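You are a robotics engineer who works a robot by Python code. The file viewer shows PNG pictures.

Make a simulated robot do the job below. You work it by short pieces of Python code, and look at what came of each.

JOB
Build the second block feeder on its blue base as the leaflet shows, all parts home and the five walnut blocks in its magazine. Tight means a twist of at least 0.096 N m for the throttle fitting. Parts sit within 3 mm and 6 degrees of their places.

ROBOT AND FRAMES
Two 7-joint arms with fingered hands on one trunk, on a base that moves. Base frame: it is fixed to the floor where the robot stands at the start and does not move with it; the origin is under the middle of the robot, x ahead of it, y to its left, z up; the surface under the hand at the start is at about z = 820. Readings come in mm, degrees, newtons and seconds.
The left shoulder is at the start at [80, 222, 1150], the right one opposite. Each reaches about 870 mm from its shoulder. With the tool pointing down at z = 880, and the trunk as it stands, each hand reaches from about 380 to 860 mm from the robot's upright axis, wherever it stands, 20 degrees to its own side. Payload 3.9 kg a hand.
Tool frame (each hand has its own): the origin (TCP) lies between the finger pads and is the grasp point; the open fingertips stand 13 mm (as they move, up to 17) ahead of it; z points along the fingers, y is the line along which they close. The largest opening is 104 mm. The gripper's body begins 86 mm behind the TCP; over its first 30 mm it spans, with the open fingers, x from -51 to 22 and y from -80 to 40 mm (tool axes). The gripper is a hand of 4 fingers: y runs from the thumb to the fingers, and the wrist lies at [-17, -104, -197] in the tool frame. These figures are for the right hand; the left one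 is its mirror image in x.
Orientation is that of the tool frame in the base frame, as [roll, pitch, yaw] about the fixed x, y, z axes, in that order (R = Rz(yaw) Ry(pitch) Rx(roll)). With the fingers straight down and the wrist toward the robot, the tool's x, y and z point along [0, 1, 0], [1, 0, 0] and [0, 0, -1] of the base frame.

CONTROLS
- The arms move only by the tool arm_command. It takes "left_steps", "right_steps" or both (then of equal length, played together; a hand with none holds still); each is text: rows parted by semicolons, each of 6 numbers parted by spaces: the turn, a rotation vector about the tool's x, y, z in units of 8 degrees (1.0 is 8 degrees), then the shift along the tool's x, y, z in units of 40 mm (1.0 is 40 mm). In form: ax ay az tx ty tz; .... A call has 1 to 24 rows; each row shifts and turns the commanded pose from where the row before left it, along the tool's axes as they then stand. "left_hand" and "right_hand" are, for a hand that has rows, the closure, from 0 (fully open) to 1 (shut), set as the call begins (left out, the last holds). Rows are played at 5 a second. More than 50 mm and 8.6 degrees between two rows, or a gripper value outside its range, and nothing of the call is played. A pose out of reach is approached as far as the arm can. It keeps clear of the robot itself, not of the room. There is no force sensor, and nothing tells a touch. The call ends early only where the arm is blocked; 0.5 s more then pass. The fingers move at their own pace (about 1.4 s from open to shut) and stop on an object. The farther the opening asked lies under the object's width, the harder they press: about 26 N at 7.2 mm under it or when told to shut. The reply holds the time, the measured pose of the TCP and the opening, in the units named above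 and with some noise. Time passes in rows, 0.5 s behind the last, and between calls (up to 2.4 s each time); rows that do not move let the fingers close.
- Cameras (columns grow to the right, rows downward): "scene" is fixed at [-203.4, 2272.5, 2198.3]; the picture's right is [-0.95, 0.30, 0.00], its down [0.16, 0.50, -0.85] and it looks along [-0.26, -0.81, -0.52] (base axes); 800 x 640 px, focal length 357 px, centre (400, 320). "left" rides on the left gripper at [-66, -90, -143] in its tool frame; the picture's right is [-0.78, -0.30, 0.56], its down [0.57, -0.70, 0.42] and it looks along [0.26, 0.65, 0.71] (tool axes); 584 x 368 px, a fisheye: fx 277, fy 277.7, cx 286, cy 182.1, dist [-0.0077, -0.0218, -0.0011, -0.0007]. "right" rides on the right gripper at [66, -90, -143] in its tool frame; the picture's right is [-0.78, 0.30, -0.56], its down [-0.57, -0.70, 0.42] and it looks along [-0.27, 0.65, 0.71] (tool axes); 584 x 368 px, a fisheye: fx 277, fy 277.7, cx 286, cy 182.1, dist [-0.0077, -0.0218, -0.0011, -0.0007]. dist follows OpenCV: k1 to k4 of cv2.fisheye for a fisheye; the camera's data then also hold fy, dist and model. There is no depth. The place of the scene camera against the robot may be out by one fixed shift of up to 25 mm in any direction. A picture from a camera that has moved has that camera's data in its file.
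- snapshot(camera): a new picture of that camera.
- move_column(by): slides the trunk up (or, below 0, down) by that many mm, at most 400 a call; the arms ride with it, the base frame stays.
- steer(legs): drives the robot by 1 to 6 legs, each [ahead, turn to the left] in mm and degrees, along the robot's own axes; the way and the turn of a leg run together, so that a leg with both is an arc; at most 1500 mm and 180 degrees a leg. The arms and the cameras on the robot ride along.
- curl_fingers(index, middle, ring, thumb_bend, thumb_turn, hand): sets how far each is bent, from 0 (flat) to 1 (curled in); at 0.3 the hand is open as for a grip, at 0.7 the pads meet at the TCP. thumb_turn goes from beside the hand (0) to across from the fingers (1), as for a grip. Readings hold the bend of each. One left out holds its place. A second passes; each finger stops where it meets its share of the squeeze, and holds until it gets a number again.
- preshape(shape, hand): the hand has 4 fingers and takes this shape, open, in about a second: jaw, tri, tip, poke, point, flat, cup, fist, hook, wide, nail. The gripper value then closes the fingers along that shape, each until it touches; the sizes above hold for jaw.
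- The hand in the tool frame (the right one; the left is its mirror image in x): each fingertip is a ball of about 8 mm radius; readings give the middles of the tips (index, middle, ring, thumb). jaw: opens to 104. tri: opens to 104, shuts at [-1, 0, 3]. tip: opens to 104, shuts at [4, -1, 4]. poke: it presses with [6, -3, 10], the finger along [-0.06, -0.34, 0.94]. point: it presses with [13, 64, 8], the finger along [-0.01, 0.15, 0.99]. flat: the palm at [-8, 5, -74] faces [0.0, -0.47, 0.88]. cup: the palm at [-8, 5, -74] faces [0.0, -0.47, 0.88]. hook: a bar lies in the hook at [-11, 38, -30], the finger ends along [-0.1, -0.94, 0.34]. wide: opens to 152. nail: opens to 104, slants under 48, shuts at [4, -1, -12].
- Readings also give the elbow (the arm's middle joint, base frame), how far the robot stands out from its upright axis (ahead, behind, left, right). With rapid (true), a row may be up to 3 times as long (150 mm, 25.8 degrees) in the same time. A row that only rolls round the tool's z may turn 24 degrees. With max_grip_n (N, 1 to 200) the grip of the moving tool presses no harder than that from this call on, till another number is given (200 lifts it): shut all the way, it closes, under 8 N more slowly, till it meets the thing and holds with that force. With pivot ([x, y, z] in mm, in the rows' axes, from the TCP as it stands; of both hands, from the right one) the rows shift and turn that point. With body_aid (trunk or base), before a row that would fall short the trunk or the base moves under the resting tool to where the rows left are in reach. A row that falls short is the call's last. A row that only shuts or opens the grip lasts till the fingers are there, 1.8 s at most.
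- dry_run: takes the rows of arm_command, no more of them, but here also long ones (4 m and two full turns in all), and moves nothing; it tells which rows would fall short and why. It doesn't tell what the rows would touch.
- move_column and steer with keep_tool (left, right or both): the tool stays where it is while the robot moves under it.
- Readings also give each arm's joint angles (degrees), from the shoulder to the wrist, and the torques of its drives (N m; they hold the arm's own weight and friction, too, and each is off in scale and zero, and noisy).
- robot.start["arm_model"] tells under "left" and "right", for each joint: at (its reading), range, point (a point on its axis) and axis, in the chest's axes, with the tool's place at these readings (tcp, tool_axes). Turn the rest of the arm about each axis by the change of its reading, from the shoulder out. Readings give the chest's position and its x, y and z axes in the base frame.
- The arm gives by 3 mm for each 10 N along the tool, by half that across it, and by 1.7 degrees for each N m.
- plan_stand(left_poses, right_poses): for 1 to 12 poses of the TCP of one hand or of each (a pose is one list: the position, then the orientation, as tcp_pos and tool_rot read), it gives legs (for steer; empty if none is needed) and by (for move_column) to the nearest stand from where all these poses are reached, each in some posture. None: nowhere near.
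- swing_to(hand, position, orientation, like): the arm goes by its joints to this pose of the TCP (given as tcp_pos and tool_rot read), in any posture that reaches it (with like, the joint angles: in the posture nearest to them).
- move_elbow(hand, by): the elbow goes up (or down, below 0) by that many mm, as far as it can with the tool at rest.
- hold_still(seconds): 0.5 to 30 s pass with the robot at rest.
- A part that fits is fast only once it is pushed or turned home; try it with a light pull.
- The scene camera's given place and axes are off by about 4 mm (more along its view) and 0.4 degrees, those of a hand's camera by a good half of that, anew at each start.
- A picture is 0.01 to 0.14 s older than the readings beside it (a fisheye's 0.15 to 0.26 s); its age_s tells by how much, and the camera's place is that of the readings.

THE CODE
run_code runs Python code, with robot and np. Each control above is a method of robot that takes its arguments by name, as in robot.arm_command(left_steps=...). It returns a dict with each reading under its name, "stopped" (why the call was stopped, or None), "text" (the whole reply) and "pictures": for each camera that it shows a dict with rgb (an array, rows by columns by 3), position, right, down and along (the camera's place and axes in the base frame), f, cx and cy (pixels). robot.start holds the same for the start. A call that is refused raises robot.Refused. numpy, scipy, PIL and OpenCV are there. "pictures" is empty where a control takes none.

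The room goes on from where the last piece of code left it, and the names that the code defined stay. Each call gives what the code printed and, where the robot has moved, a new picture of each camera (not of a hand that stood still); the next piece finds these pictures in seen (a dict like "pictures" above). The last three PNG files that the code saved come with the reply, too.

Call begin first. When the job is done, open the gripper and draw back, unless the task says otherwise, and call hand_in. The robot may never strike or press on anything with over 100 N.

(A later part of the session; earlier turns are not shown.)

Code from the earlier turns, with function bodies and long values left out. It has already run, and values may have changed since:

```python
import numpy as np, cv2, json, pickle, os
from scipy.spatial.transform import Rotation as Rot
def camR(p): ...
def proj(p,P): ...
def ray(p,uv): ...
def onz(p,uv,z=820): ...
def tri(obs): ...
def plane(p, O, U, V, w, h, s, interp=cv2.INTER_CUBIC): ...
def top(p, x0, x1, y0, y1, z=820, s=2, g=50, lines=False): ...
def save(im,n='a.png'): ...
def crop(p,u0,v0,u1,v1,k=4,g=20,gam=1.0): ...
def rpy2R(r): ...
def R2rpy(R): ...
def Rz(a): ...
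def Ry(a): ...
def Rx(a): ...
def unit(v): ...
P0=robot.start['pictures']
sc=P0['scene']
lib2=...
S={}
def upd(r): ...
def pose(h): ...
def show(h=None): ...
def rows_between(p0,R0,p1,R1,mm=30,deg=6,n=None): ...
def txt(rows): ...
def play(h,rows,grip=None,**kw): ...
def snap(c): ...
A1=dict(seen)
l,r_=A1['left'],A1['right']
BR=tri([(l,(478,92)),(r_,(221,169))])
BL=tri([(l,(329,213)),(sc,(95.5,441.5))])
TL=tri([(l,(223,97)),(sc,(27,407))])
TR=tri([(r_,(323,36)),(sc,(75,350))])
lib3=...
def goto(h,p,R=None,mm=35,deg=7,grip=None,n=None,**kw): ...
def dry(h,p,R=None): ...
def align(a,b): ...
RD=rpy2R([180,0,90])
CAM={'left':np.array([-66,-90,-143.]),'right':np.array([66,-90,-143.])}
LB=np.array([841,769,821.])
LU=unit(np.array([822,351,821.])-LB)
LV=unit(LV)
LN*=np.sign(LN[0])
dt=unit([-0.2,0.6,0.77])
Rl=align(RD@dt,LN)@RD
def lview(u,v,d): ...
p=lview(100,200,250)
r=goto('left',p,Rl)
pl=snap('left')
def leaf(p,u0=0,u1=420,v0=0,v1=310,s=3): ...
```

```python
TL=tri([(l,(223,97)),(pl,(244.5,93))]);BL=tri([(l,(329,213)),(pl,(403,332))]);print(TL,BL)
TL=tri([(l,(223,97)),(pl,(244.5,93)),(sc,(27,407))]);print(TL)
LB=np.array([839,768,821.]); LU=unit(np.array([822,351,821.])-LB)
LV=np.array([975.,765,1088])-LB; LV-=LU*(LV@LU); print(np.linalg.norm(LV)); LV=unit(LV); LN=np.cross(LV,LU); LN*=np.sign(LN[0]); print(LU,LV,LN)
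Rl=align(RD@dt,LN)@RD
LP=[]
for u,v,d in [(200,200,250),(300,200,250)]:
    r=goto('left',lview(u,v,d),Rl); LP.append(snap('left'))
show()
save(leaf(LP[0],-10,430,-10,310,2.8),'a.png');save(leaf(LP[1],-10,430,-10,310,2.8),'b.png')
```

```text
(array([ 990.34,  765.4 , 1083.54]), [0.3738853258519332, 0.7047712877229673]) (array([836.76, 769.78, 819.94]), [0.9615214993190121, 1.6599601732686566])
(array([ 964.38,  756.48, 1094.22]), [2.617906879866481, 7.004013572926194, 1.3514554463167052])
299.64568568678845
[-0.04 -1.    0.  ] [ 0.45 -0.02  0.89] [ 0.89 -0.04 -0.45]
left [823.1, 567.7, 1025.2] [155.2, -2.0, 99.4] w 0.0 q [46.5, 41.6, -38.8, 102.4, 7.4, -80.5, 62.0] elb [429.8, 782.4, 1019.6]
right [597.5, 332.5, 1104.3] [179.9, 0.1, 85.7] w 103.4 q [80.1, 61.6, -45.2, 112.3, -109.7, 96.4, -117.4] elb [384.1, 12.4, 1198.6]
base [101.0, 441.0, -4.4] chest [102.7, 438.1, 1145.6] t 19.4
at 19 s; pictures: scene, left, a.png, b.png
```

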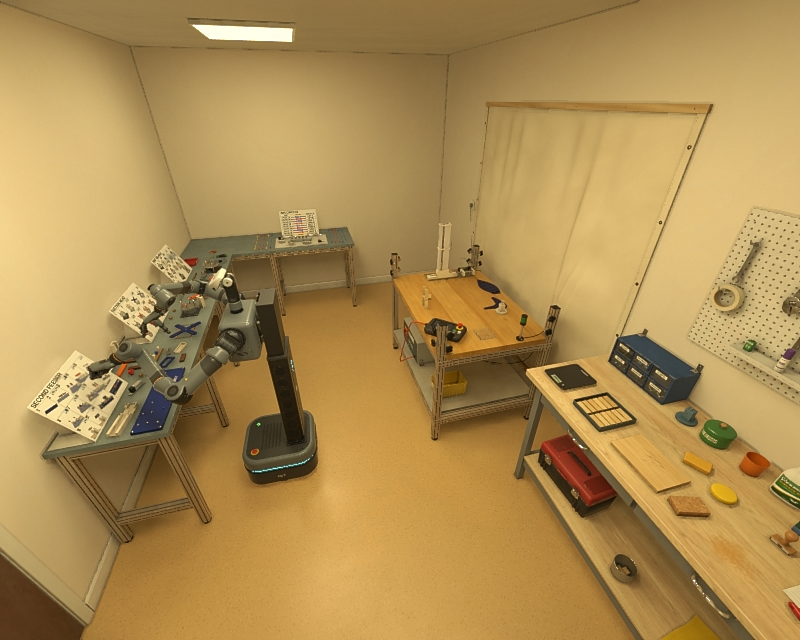

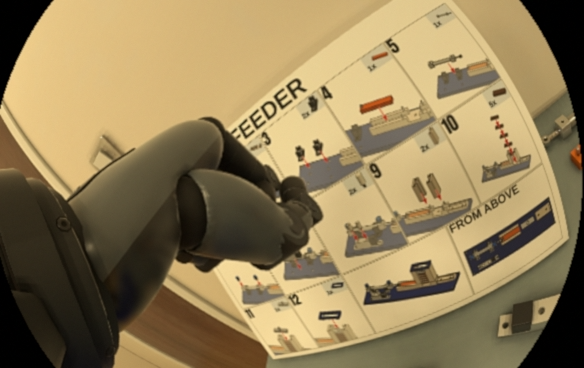

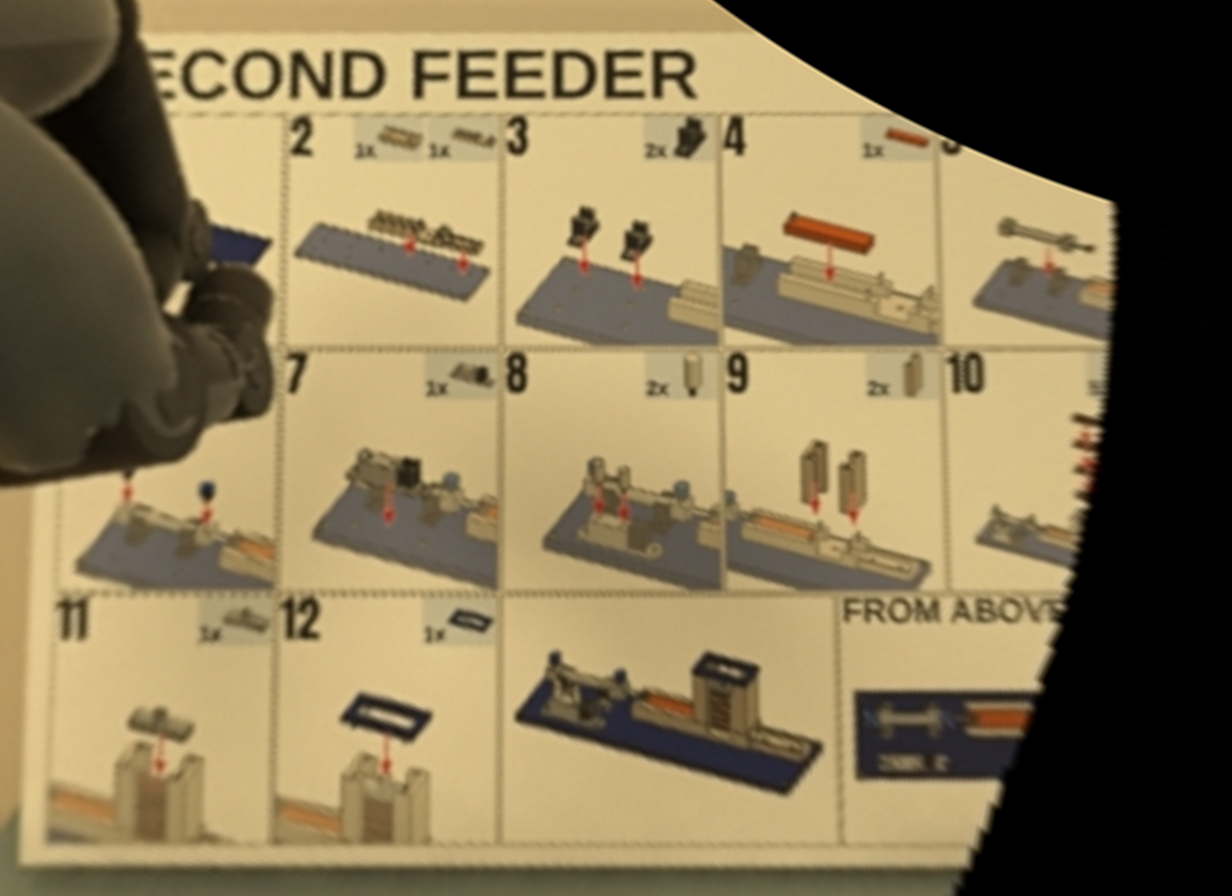

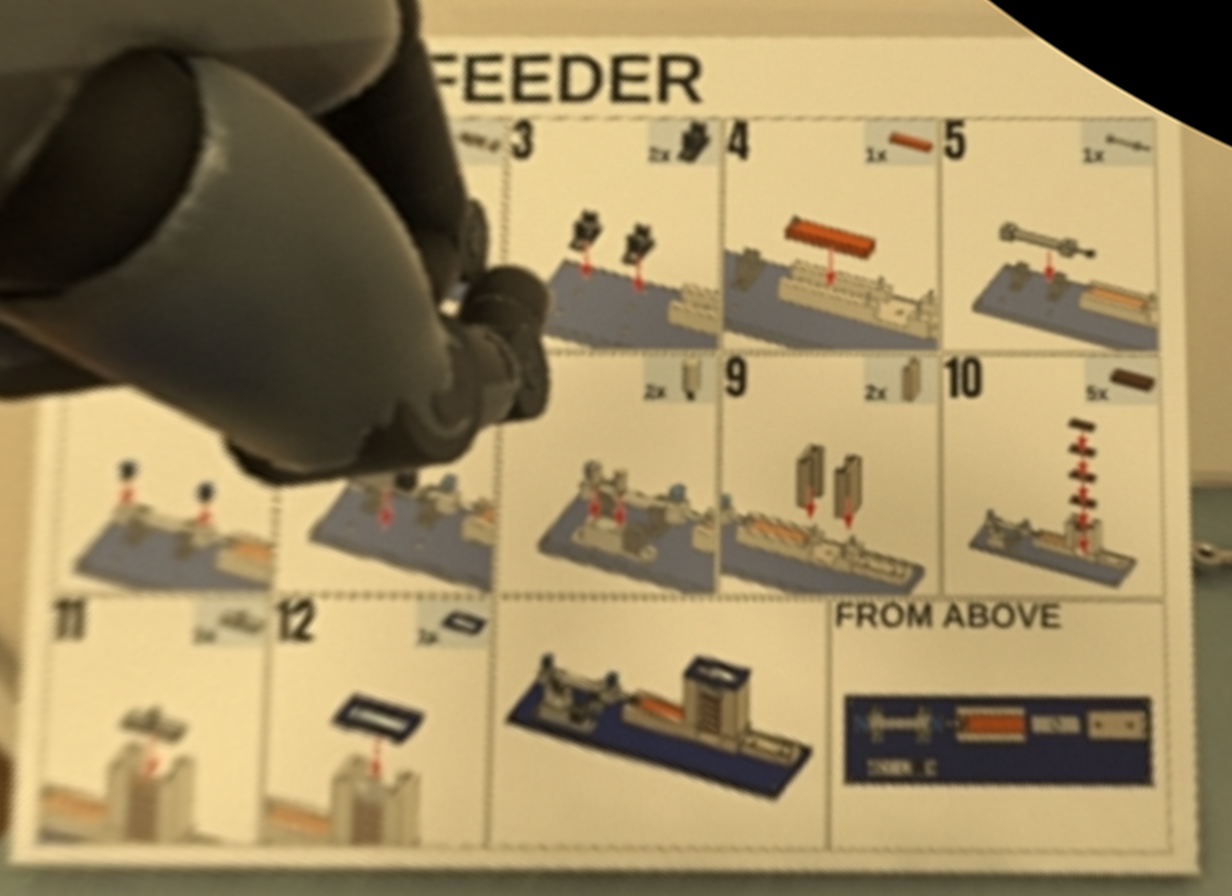

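```python
LB=np.array([838,769,820.]); LU=unit(np.array([821.5,351.5,821.])-LB)
LV=np.array([990.,765,1083.5])-LB; LV-=LU*(LV@LU); print(np.linalg.norm(LV)); LV=unit(LV); LN=np.cross(LV,LU); LN*=np.sign(LN[0]); print(LU,LV,LN)
Rl=align(RD@dt,LN)@RD
box=np.array([[x,y,z] for x in(-29,51) for y in(-52,42) for z in(-129,-10)])
LP2={}
for u,v,d in [(340,225,200),(255,225,200),(150,225,200),(60,170,200),(150,150,200),(240,150,200),(330,140,200)]:
    p=lview(u,v,d); B=p+box@Rl.T; print(u,v,'clear',((LB-B)@LN).min().round(),'zmin',B[:,2].min().round())
    r=goto('left',p,Rl); robot.hold_still(seconds=0.5)
    ps=[snap('left') for i in range(3)]
    q=dict(ps[0]); q['rgb']=np.mean([a['rgb'] for a in ps],0).round().astype(np.uint8); LP2[(u,v)]=q
def sharp(im,s=4,a=1.0):
    f=im.astype(np.float32); b=cv2.GaussianBlur(f,(0,0),s); return np.clip(f+a*(f-b),0,255).astype(np.uint8)
def wb(im,w=(235,205,140)): return np.clip(im*(235/np.array(w)),0,255).astype(np.uint8)
save(wb(sharp(leaf(LP2[(150,225)],85,250,180,272,8),6)),'a.png')
save(wb(sharp(np.hstack([leaf(LP2[(255,225)],245,327,180,272,8),leaf(LP2[(340,225)],325,407,180,272,8)]),6)),'b.png')
save(wb(sharp(np.hstack([leaf(LP2[(60,170)],5,88,92,184,8),leaf(LP2[(150,150)],88,170,92,184,8)]),6)),'c.png')
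```

```text
304.2209056851023
[-0.04 -1.    0.  ] [ 0.5  -0.02  0.87] [ 0.87 -0.04 -0.5 ]
340 225 clear 25.0 zmin 1008.0
255 225 clear 25.0 zmin 1008.0
150 225 clear 25.0 zmin 1008.0
60 170 clear 25.0 zmin 960.0
150 150 clear 25.0 zmin 943.0
240 150 clear 25.0 zmin 943.0
330 140 clear 25.0 zmin 935.0
at 31 s; pictures: scene, left, a.png, b.png, c.png
```

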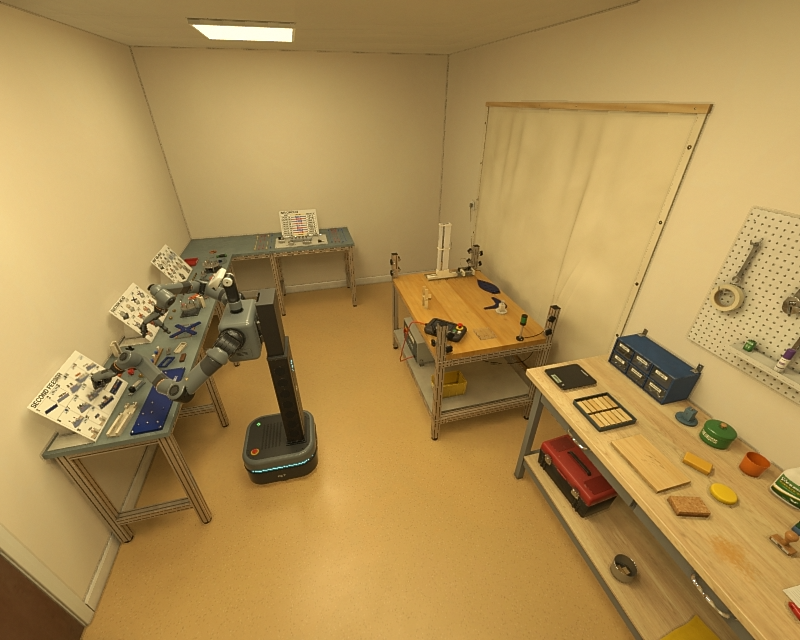

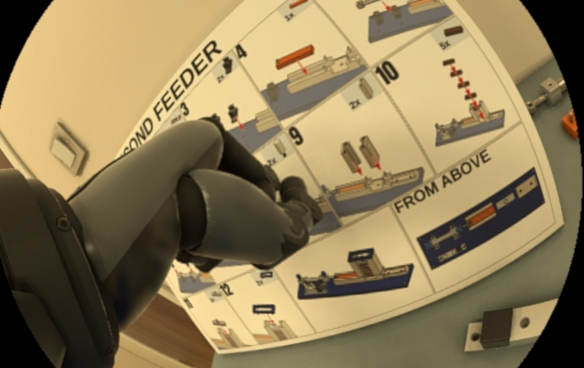

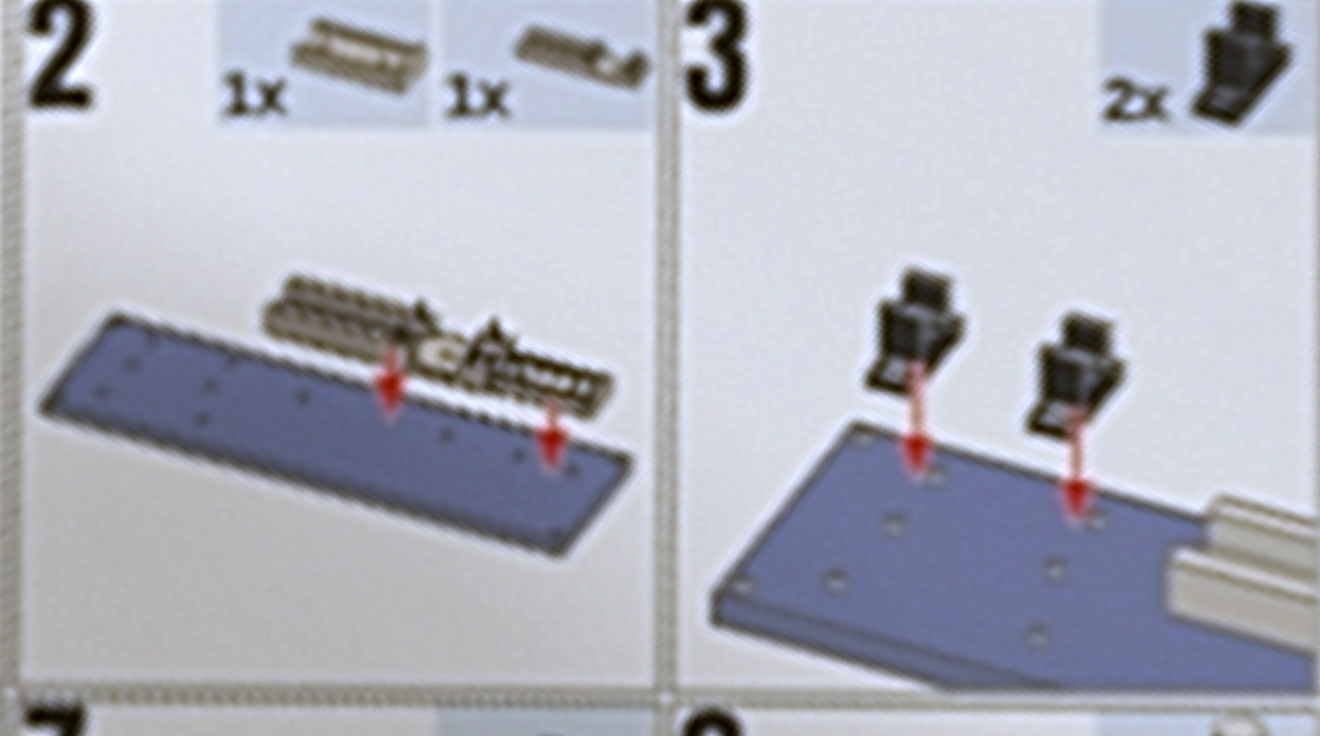

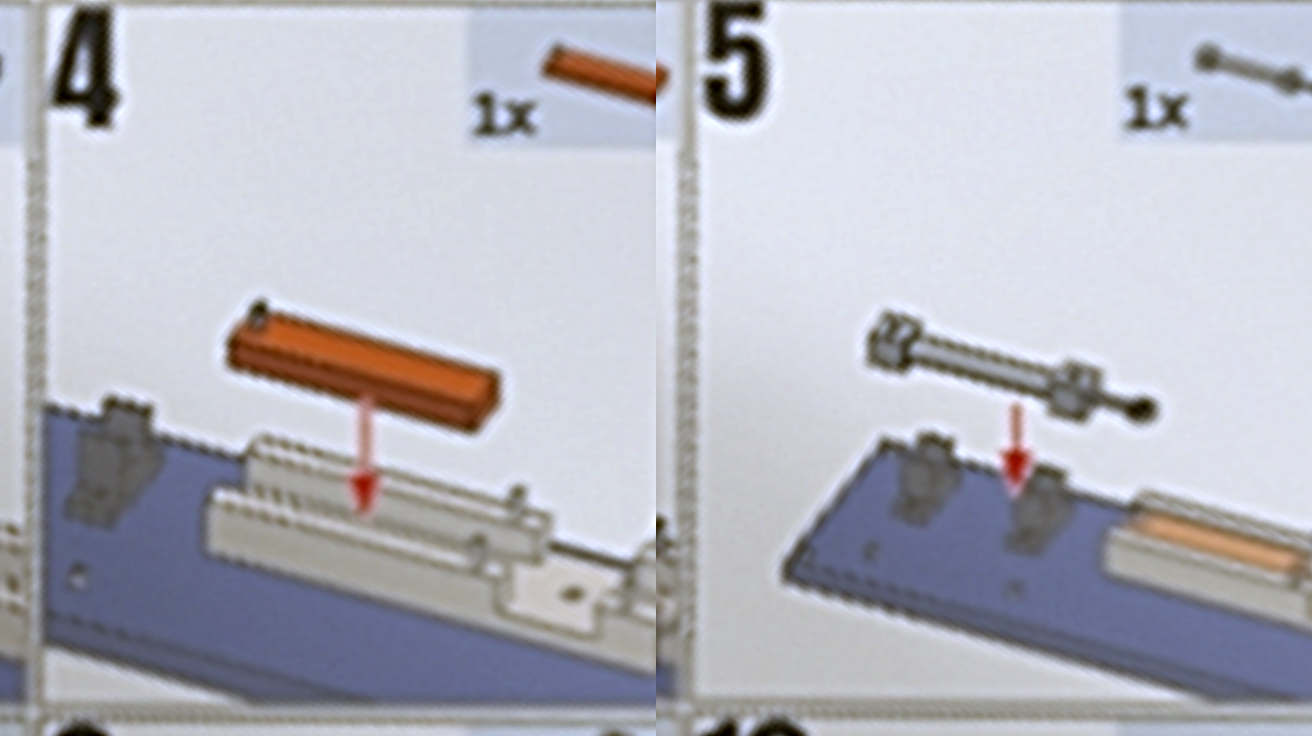

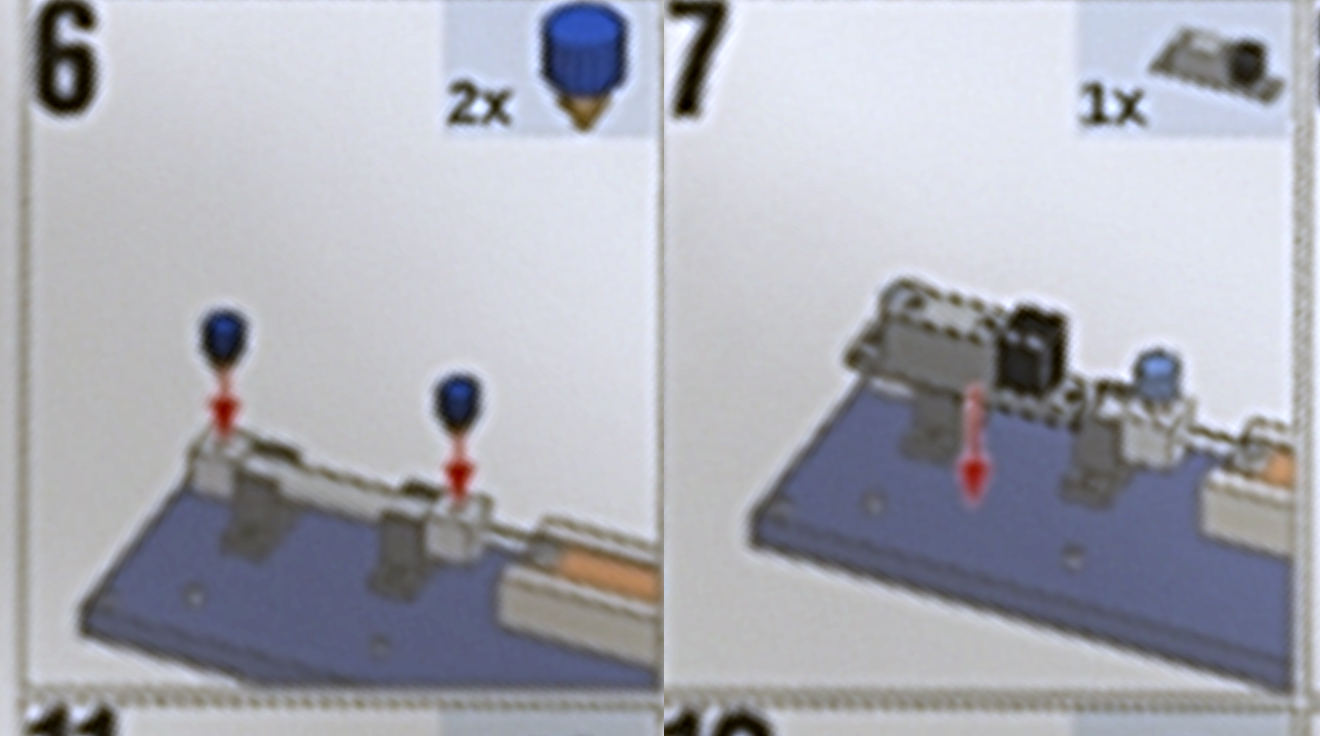

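```python
save(wb(sharp(np.hstack([leaf(LP2[(240,150)],166,246,92,184,8),leaf(LP2[(240,150)],246,330,92,184,8)]),6)),'a.png')
save(wb(sharp(np.hstack([leaf(LP2[(330,140)],325,407,92,184,7),leaf(LP2[(330,140)],286,407,3,95,7)]),6)),'b.png')
save(wb(sharp(np.hstack([leaf(LP2[(60,170)],25,165,3,95,5.5),leaf(LP2[(240,150)],166,288,3,95,5.5)]),6)),'c.png')
pickle.dump(LP2,open('leaflet.pkl','wb'))
```

```text
at 31 s; pictures: a.png, b.png, c.png
```

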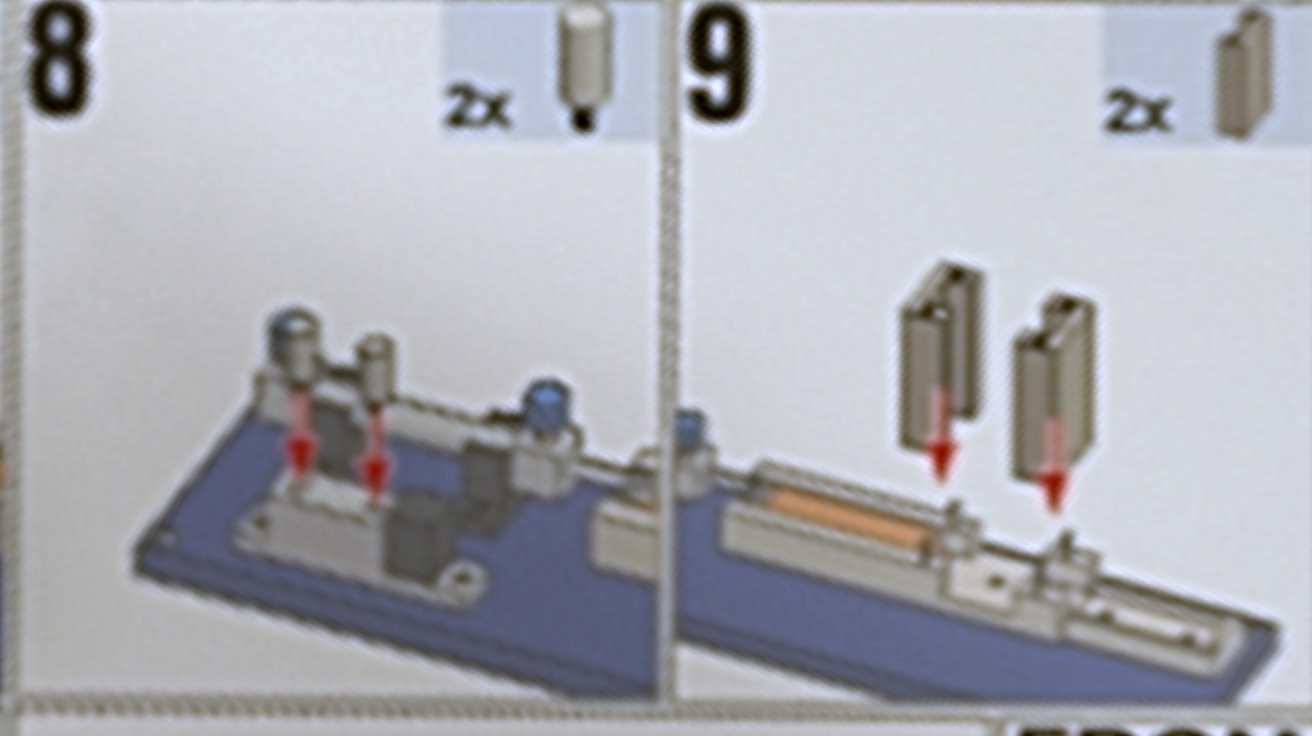

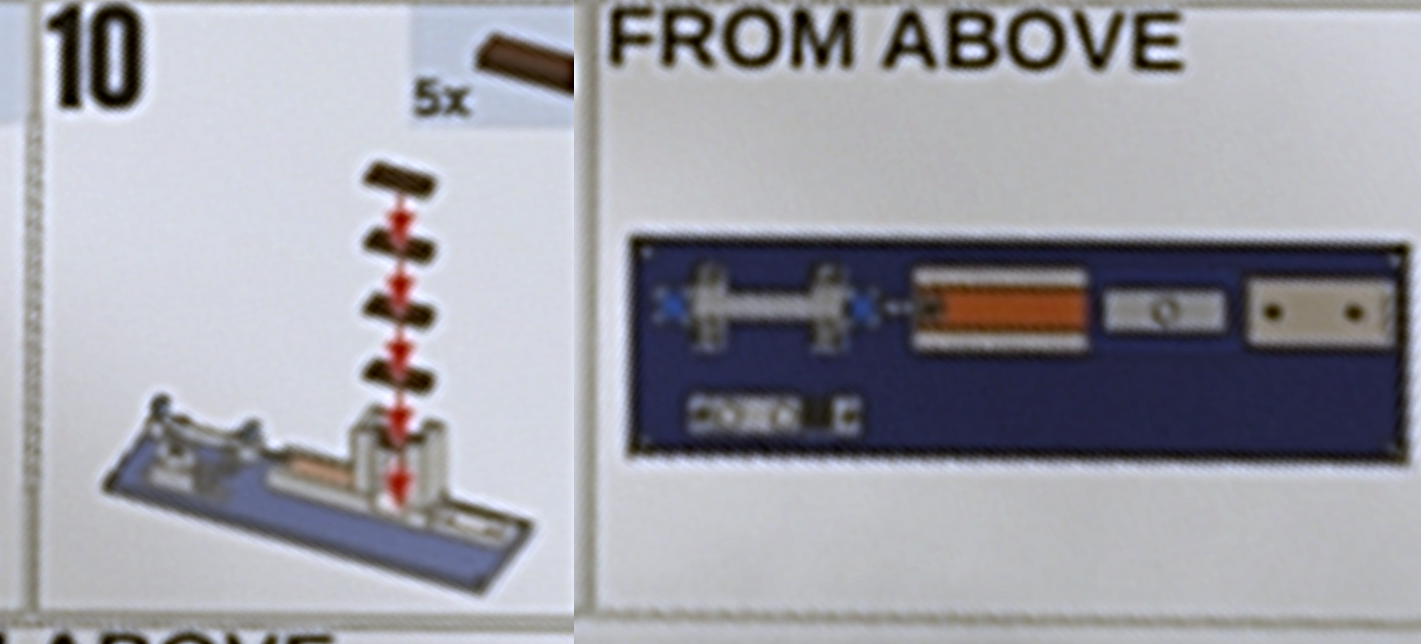

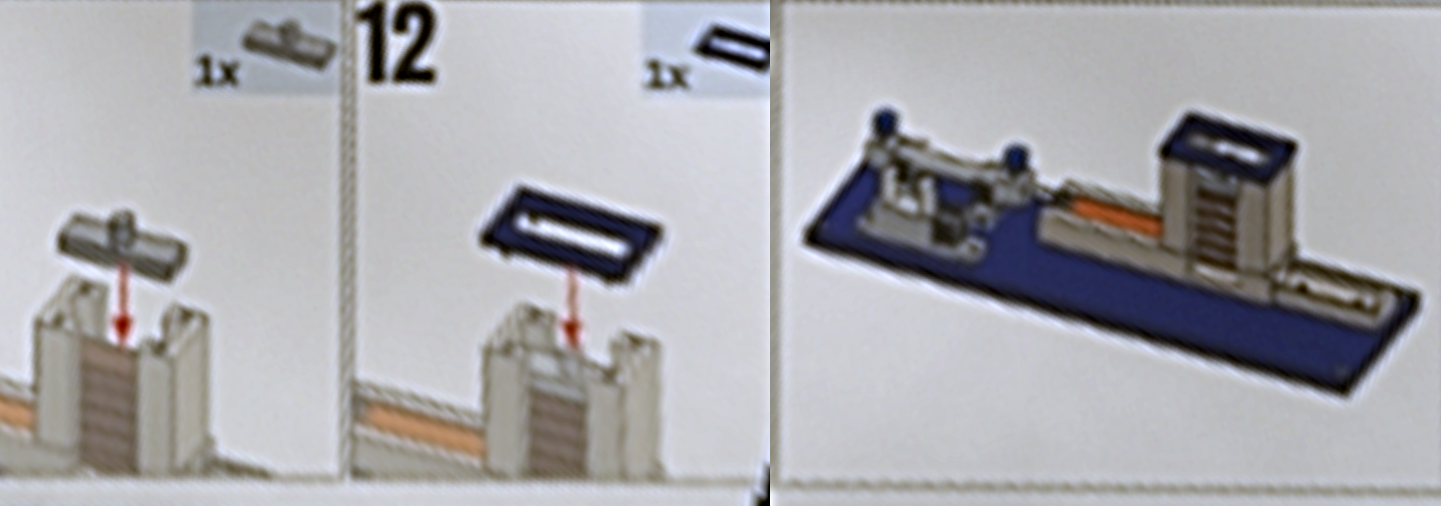

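```python
r=goto('left',[680,650,1100],RD)
upd(robot.preshape(shape='fist',hand='right'))
print(dry('right',[800,60,1100],RD))
r=goto('right',[800,60,1100],RD); show()
pr=snap('right')
save(wb(top(pr,480,1080,-150,450,s=2),(200,185,140)),'a.png')
save(wb(top(P0['right'],450,1100,-700,300,s=1.3),(200,185,140)),'b.png')
```

```text
right hand would fall short: row 8 (row 8: joint 7 at its end (1 is at the shoulder); short by 22.0 mm and 0.0 degrees; another posture of the arm reaches the last pose; with body_aid the robot looks for a place from which the rows are in reach)
right fingertips at the last pose, as now bent (base frame): [[793.0, 68.0, 1156.0], [792.0, 49.0, 1155.0], [788.0, 30.0, 1156.0], [819.0, 84.0, 1120.0]]
left [678.9, 649.9, 1100.1] [179.9, 0.0, 90.0] w 0.0 q [41.9, 57.7, -11.4, 123.1, 54.0, -105.5, 48.1] elb [387.8, 858.7, 1065.6]
right [786.9, 78.0, 1101.2] [-180.0, 0.1, 89.5] w 0.0 q [84.4, 70.1, -65.2, 61.8, -90.0, 66.9, -172.6] elb [354.5, -9.9, 1220.3]
base [101.0, 441.0, -4.4] chest [102.7, 438.3, 1145.9] t 38.1
at 38 s; pictures: scene, right, left, a.png, b.png
```

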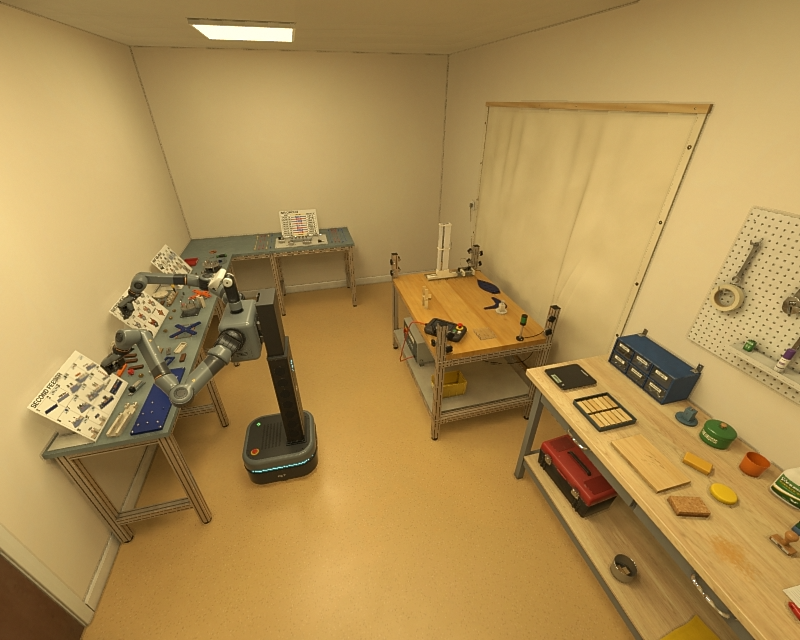

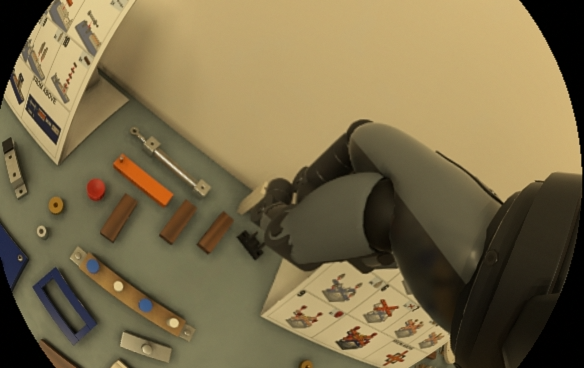

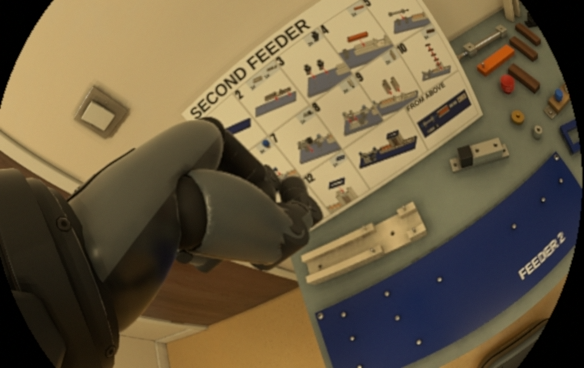

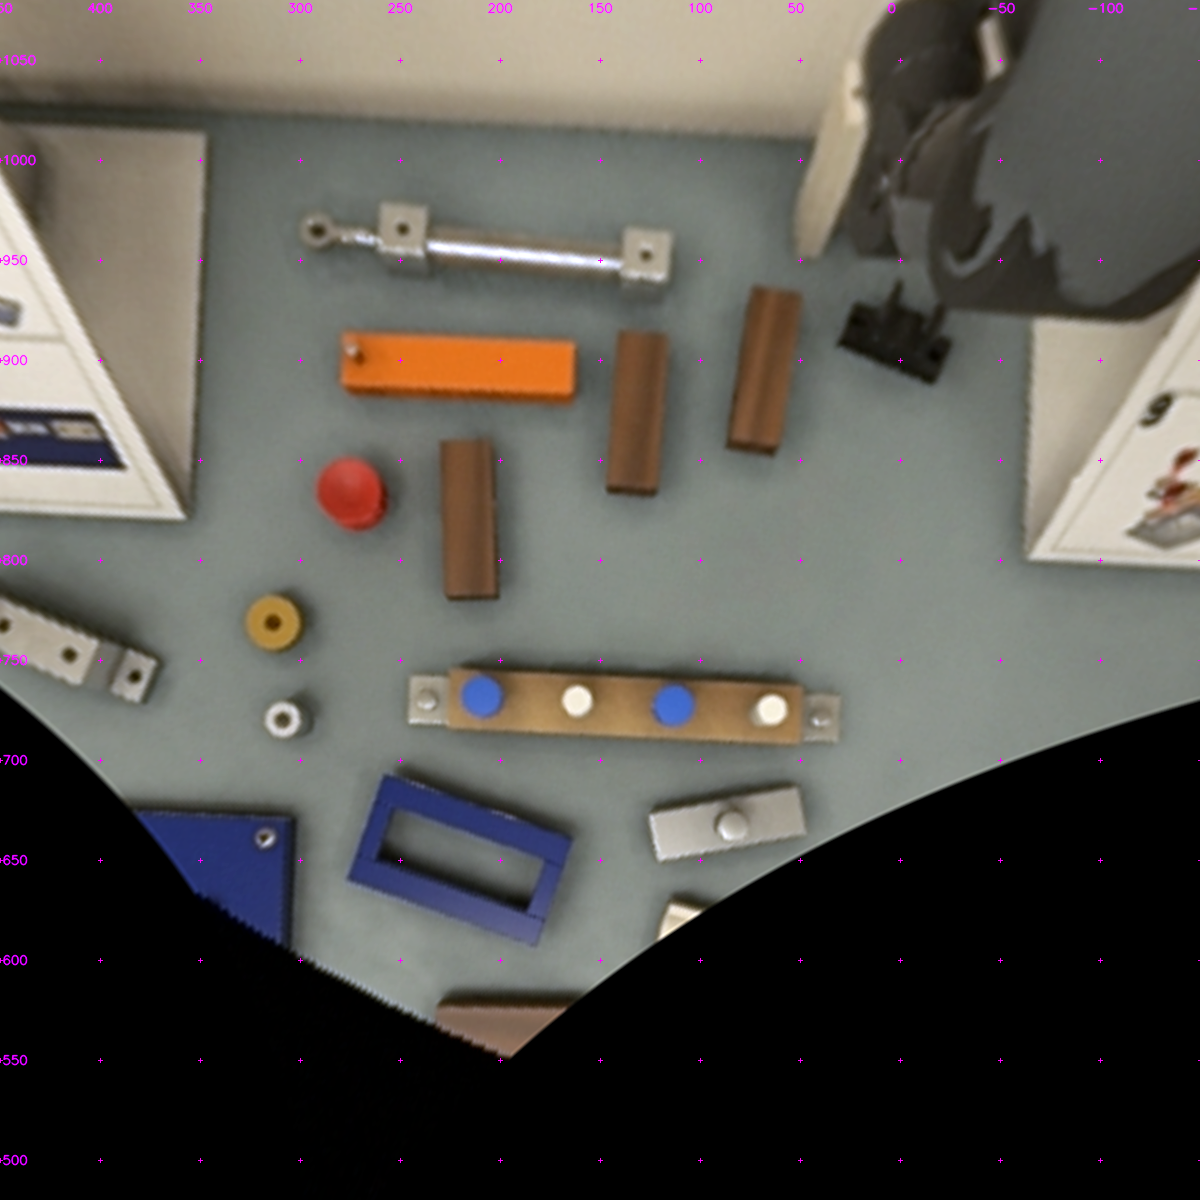

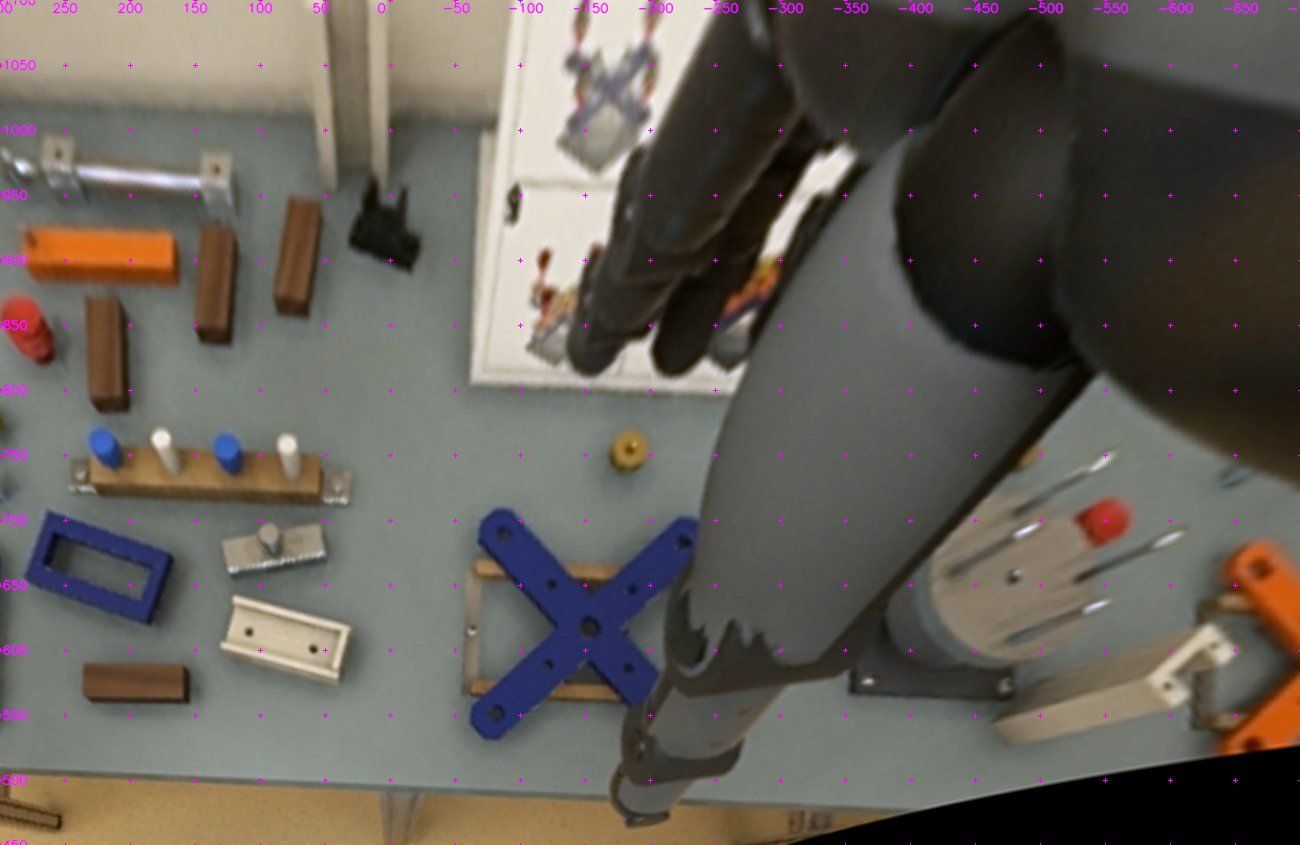

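```python
lib4 = r'''
AM=robot.start['arm_model']
def fk(h,q,all=False):
    m=AM[h]; R=np.eye(3); t=np.zeros(3); pts=[];axs=[]
    for i in range(7):
        a=np.array(m['axis'][i]); p=np.array(m['point'][i])
        pts.append(R@p+t); axs.append(R@a)
        Ri=Rot.from_rotvec(unit(a)*np.radians(q[i]-m['at'][i])).as_matrix()
        t=R@(p-Ri@p)+t; R=R@Ri
    P=R@np.array(m['tcp'])+t; RR=R@np.array(m['tool_axes']).T
    return (P,RR,np.array(pts),np.array(axs)) if all else (P,RR)
def chest(): return np.array(S['chest position']),np.array(S['chest axes']).T
def ik(h,p,R,q0,ch=None,pull=0.0,it=60):
    c,C=ch or chest(); p=C.T@(np.asarray(p,float)-c); R=C.T@R
    rg=np.array(AM[h]['range']); q=np.array(q0,float)
    for i in range(it):
        P,RR,pts,ax=fk(h,q,True)
        e=np.r_[p-P,200*Rot.from_matrix(R@RR.T).as_rotvec()]
        J=np.vstack([np.cross(ax,P-pts).T,200*ax.T])
        Ji=J.T@np.linalg.inv(J@J.T+25*np.eye(6))
        dq=np.degrees(Ji@e)
        if pull and i<it-8:
            mid=rg.mean(1);hw=(rg[:,1]-rg[:,0])/2; u=(q-mid)/hw
            dq+=(np.eye(7)-Ji@J)@(-pull*u**5*30)
        elif np.linalg.norm(e)<0.05: break
        dq*=min(1,20/max(1e-9,np.abs(dq).max())); q=np.clip(q+dq,rg[:,0],rg[:,1])
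    P,RR,pts,ax=fk(h,q,True)
    e=np.linalg.norm(np.r_[p-P,200*Rot.from_matrix(R@RR.T).as_rotvec()])
    return q,e,float(np.minimum(q-rg[:,0],rg[:,1]-q).min()),C@pts[3]+c
'''
open('lib4.py','w').write(lib4); exec(lib4)
c,C=chest()
for h in('left','right'):
    P,RR=fk(h,S[h+'_joint angles']); print(h,C@P+c,R2rpy(C@RR),S[h+'_tcp_pos'],S[h+'_tool_rot'])
rng=np.random.default_rng(0)
rg=np.array(AM['right']['range'])
out=[]
for i in range(30):
    q,e,m,el=ik('right',[680,200,1100],RD,rng.uniform(rg[:,0],rg[:,1])*0.7,pull=1)
    if e<1: out.append((round(m),q.round(),el.round()))
for o in sorted(out,key=lambda o:-o[0]): print(o)
```

```text
left [ 678.53  649.8  1100.16] [179.88  -0.06  89.98] [678.9, 649.9, 1100.1] [179.9, 0.0, 90.0]
right [ 786.54   77.41 1101.47] [-179.94    0.04   89.43] [786.9, 78.0, 1101.2] [-180.0, 0.1, 89.5]
(28, array([  94.,   82.,  -75.,   98.,  -92.,   68., -144.]), array([ 308.,  -27., 1259.]))
(28, array([  95.,   82.,  -76.,   98.,  -92.,   67., -144.]), array([ 307.,  -27., 1260.]))
(28, array([ 102.,   82.,  -85.,   98.,  -89.,   64., -144.]), array([ 303.,  -23., 1276.]))
(25, array([ 81.,  81., -62., 119.,  76., -73.,  56.]), array([ 309.,  -37., 1226.]))
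(25, array([ 82.,  81., -62., 119.,  76., -73.,  56.]), array([ 308.,  -36., 1228.]))
(25, array([ 80.,  81., -60., 119.,  76., -74.,  56.]), array([ 309.,  -37., 1224.]))
(25, array([ 89.,  83., -71., 119.,  78., -70.,  57.]), array([ 302.,  -34., 1247.]))
(25, array([ 79.,  80., -59., 119.,  75., -74.,  56.]), array([ 311.,  -37., 1221.]))
(25, array([ 83.,  81., -64., 119.,  77., -72.,  57.]), array([ 307.,  -36., 1231.]))
(24, array([ 97.,  84., -80., 120.,  80., -66.,  58.]), array([ 297.,  -31., 1264.]))
(16, array([ 53.,  55., -23., 116.,  56., -99.,  46.]), array([ 360.,    0., 1087.]))
(5, array([-41., 142.,  53., 110.,  98., -49.,  54.]), array([ 262.,   26., 1338.]))
(5, array([-41., 142.,  53., 110.,  98., -49.,  54.]), array([ 262.,   26., 1338.]))
(5, array([-41., 142.,  53., 110.,  98., -49.,  54.]), array([ 262.,   26., 1338.]))
(4, array([ -45.,  143.,   52.,   89.,  -67.,   50., -152.]), array([ 273.,   26., 1331.]))
at 38 s; pictures: none, as the robot has not moved
```

```python
r=goto('right',[600,120,1180],RD)
q,e,m,el=ik('right',[620,100,1180],RD,[50,65,-20,115,60,-90,48],pull=0.3); print(q,e,m,el)
r=upd(robot.swing_to(hand='right',position=[620,100,1180],orientation=[180,0,90],like=list(map(float,q)))); show()
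R2=Rz(-60)@RD
print(dry('right',[560,-200,1180],R2))
```

```text
[ 61.58  94.71 -29.06 118.49  90.8  -81.55  40.1 ] 0.005953823860287928 25.51487082310591 [ 232.51  -64.07 1225.72]
left [678.9, 649.7, 1099.9] [179.9, 0.0, 90.0] w 0.0 q [41.7, 58.1, -11.6, 123.2, 54.2, -105.1, 48.4] elb [388.7, 861.2, 1066.0]
right [620.0, 99.4, 1178.7] [-179.9, 0.1, 90.0] w 0.0 q [59.6, 93.7, -26.8, 118.4, 90.0, -82.5, 40.2] elb [233.7, -65.4, 1222.7]
base [101.0, 441.0, -4.4] chest [102.9, 436.9, 1147.0] t 46.0
every row is in reach
right fingertips at the last pose, as now bent (base frame): [[564.0, -191.0, 1237.0], [547.0, -199.0, 1237.0], [529.0, -206.0, 1241.0], [586.0, -203.0, 1200.0]]
at 46 s; pictures: scene, right
```

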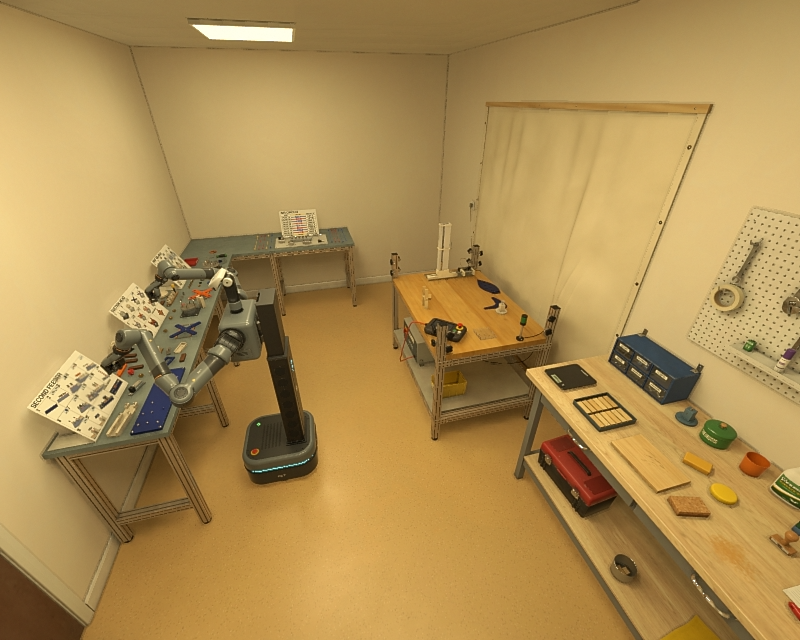

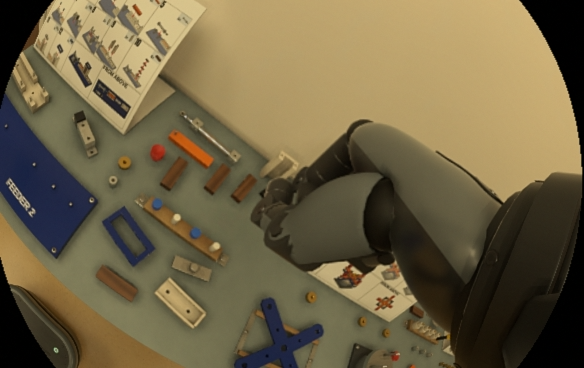

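```python
R2=Rz(-70)@RD
print(dry('right',[500,-270,1170],R2))
r=goto('right',[500,-270,1170],R2); show('right')
pr=snap('right')
save(wb(top(pr,430,1050,-1000,0,s=1.4),(200,185,140)),'a.png')
```

```text
every row is in reach
right fingertips at the last pose, as now bent (base frame): [[506.0, -262.0, 1226.0], [487.0, -267.0, 1226.0], [468.0, -270.0, 1231.0], [525.0, -277.0, 1189.0]]
right [499.9, -268.9, 1170.1] [-179.8, 0.1, 20.1] w 0.0 q [41.2, 121.7, -38.4, 92.4, 85.7, -76.9, 62.5] elb [132.5, -43.9, 1293.4]
base [101.0, 441.0, -4.4] chest [102.7, 438.8, 1147.1] t 49.0
at 49 s; pictures: scene, right, a.png
```

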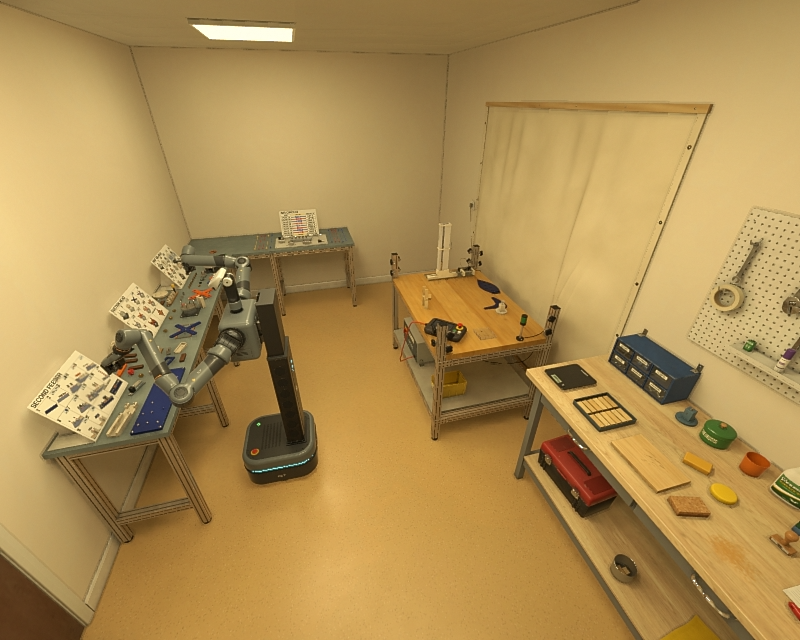

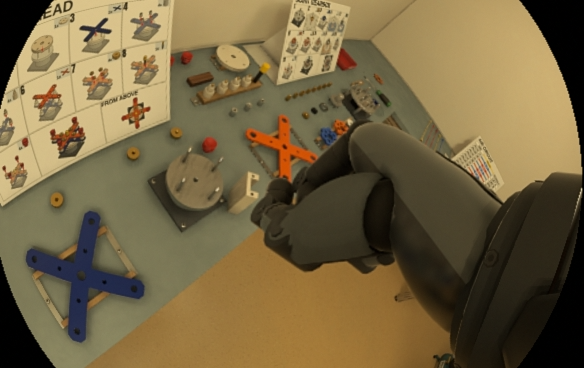

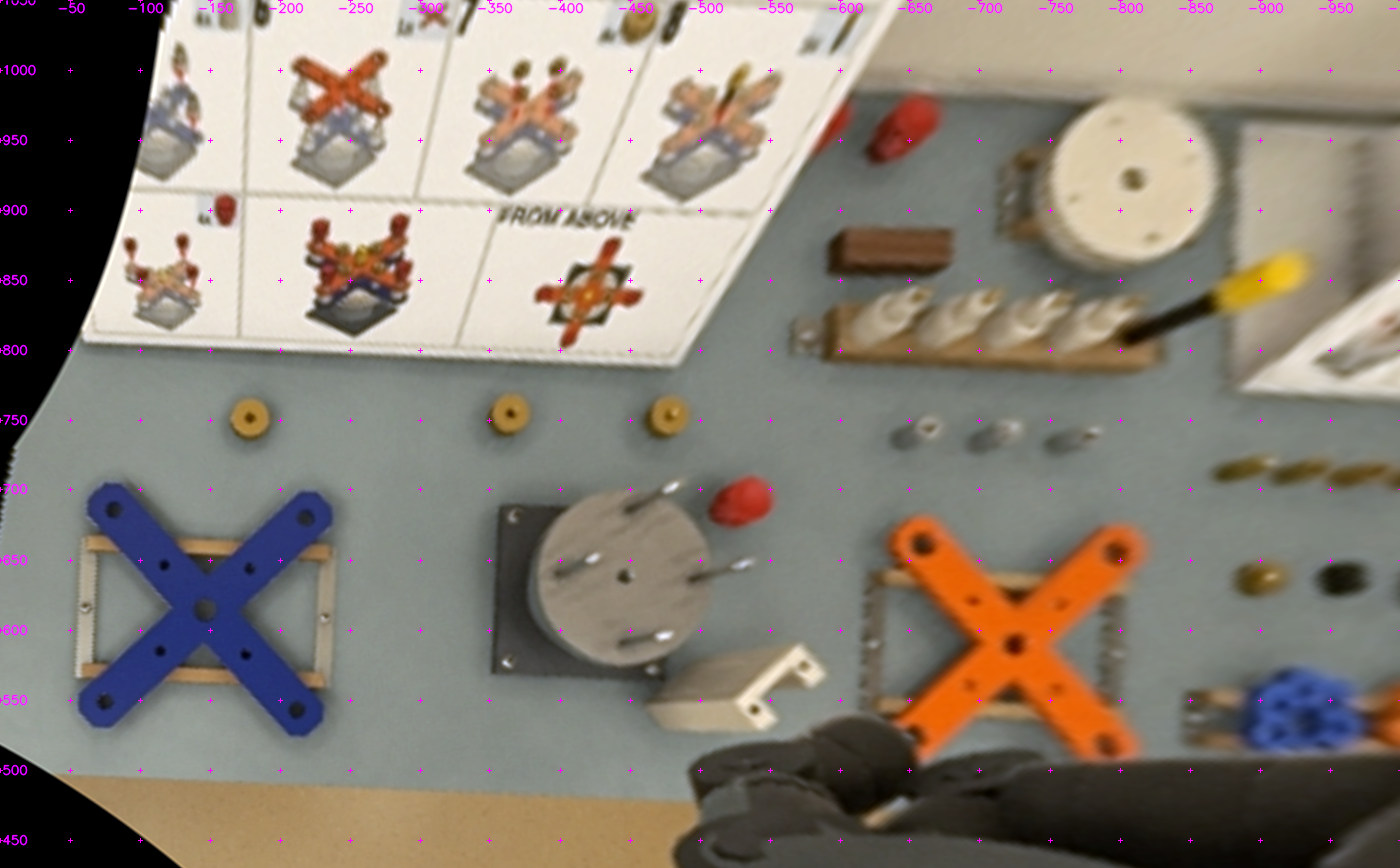

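```python
save(wb(crop(pr,160,0,440,200,k=5),(200,185,140)),'a.png')
save(wb(crop(seen['scene'],130,200,370,340,k=5.5),(220,190,130)),'b.png')
```

```text
at 49 s; pictures: a.png, b.png
```

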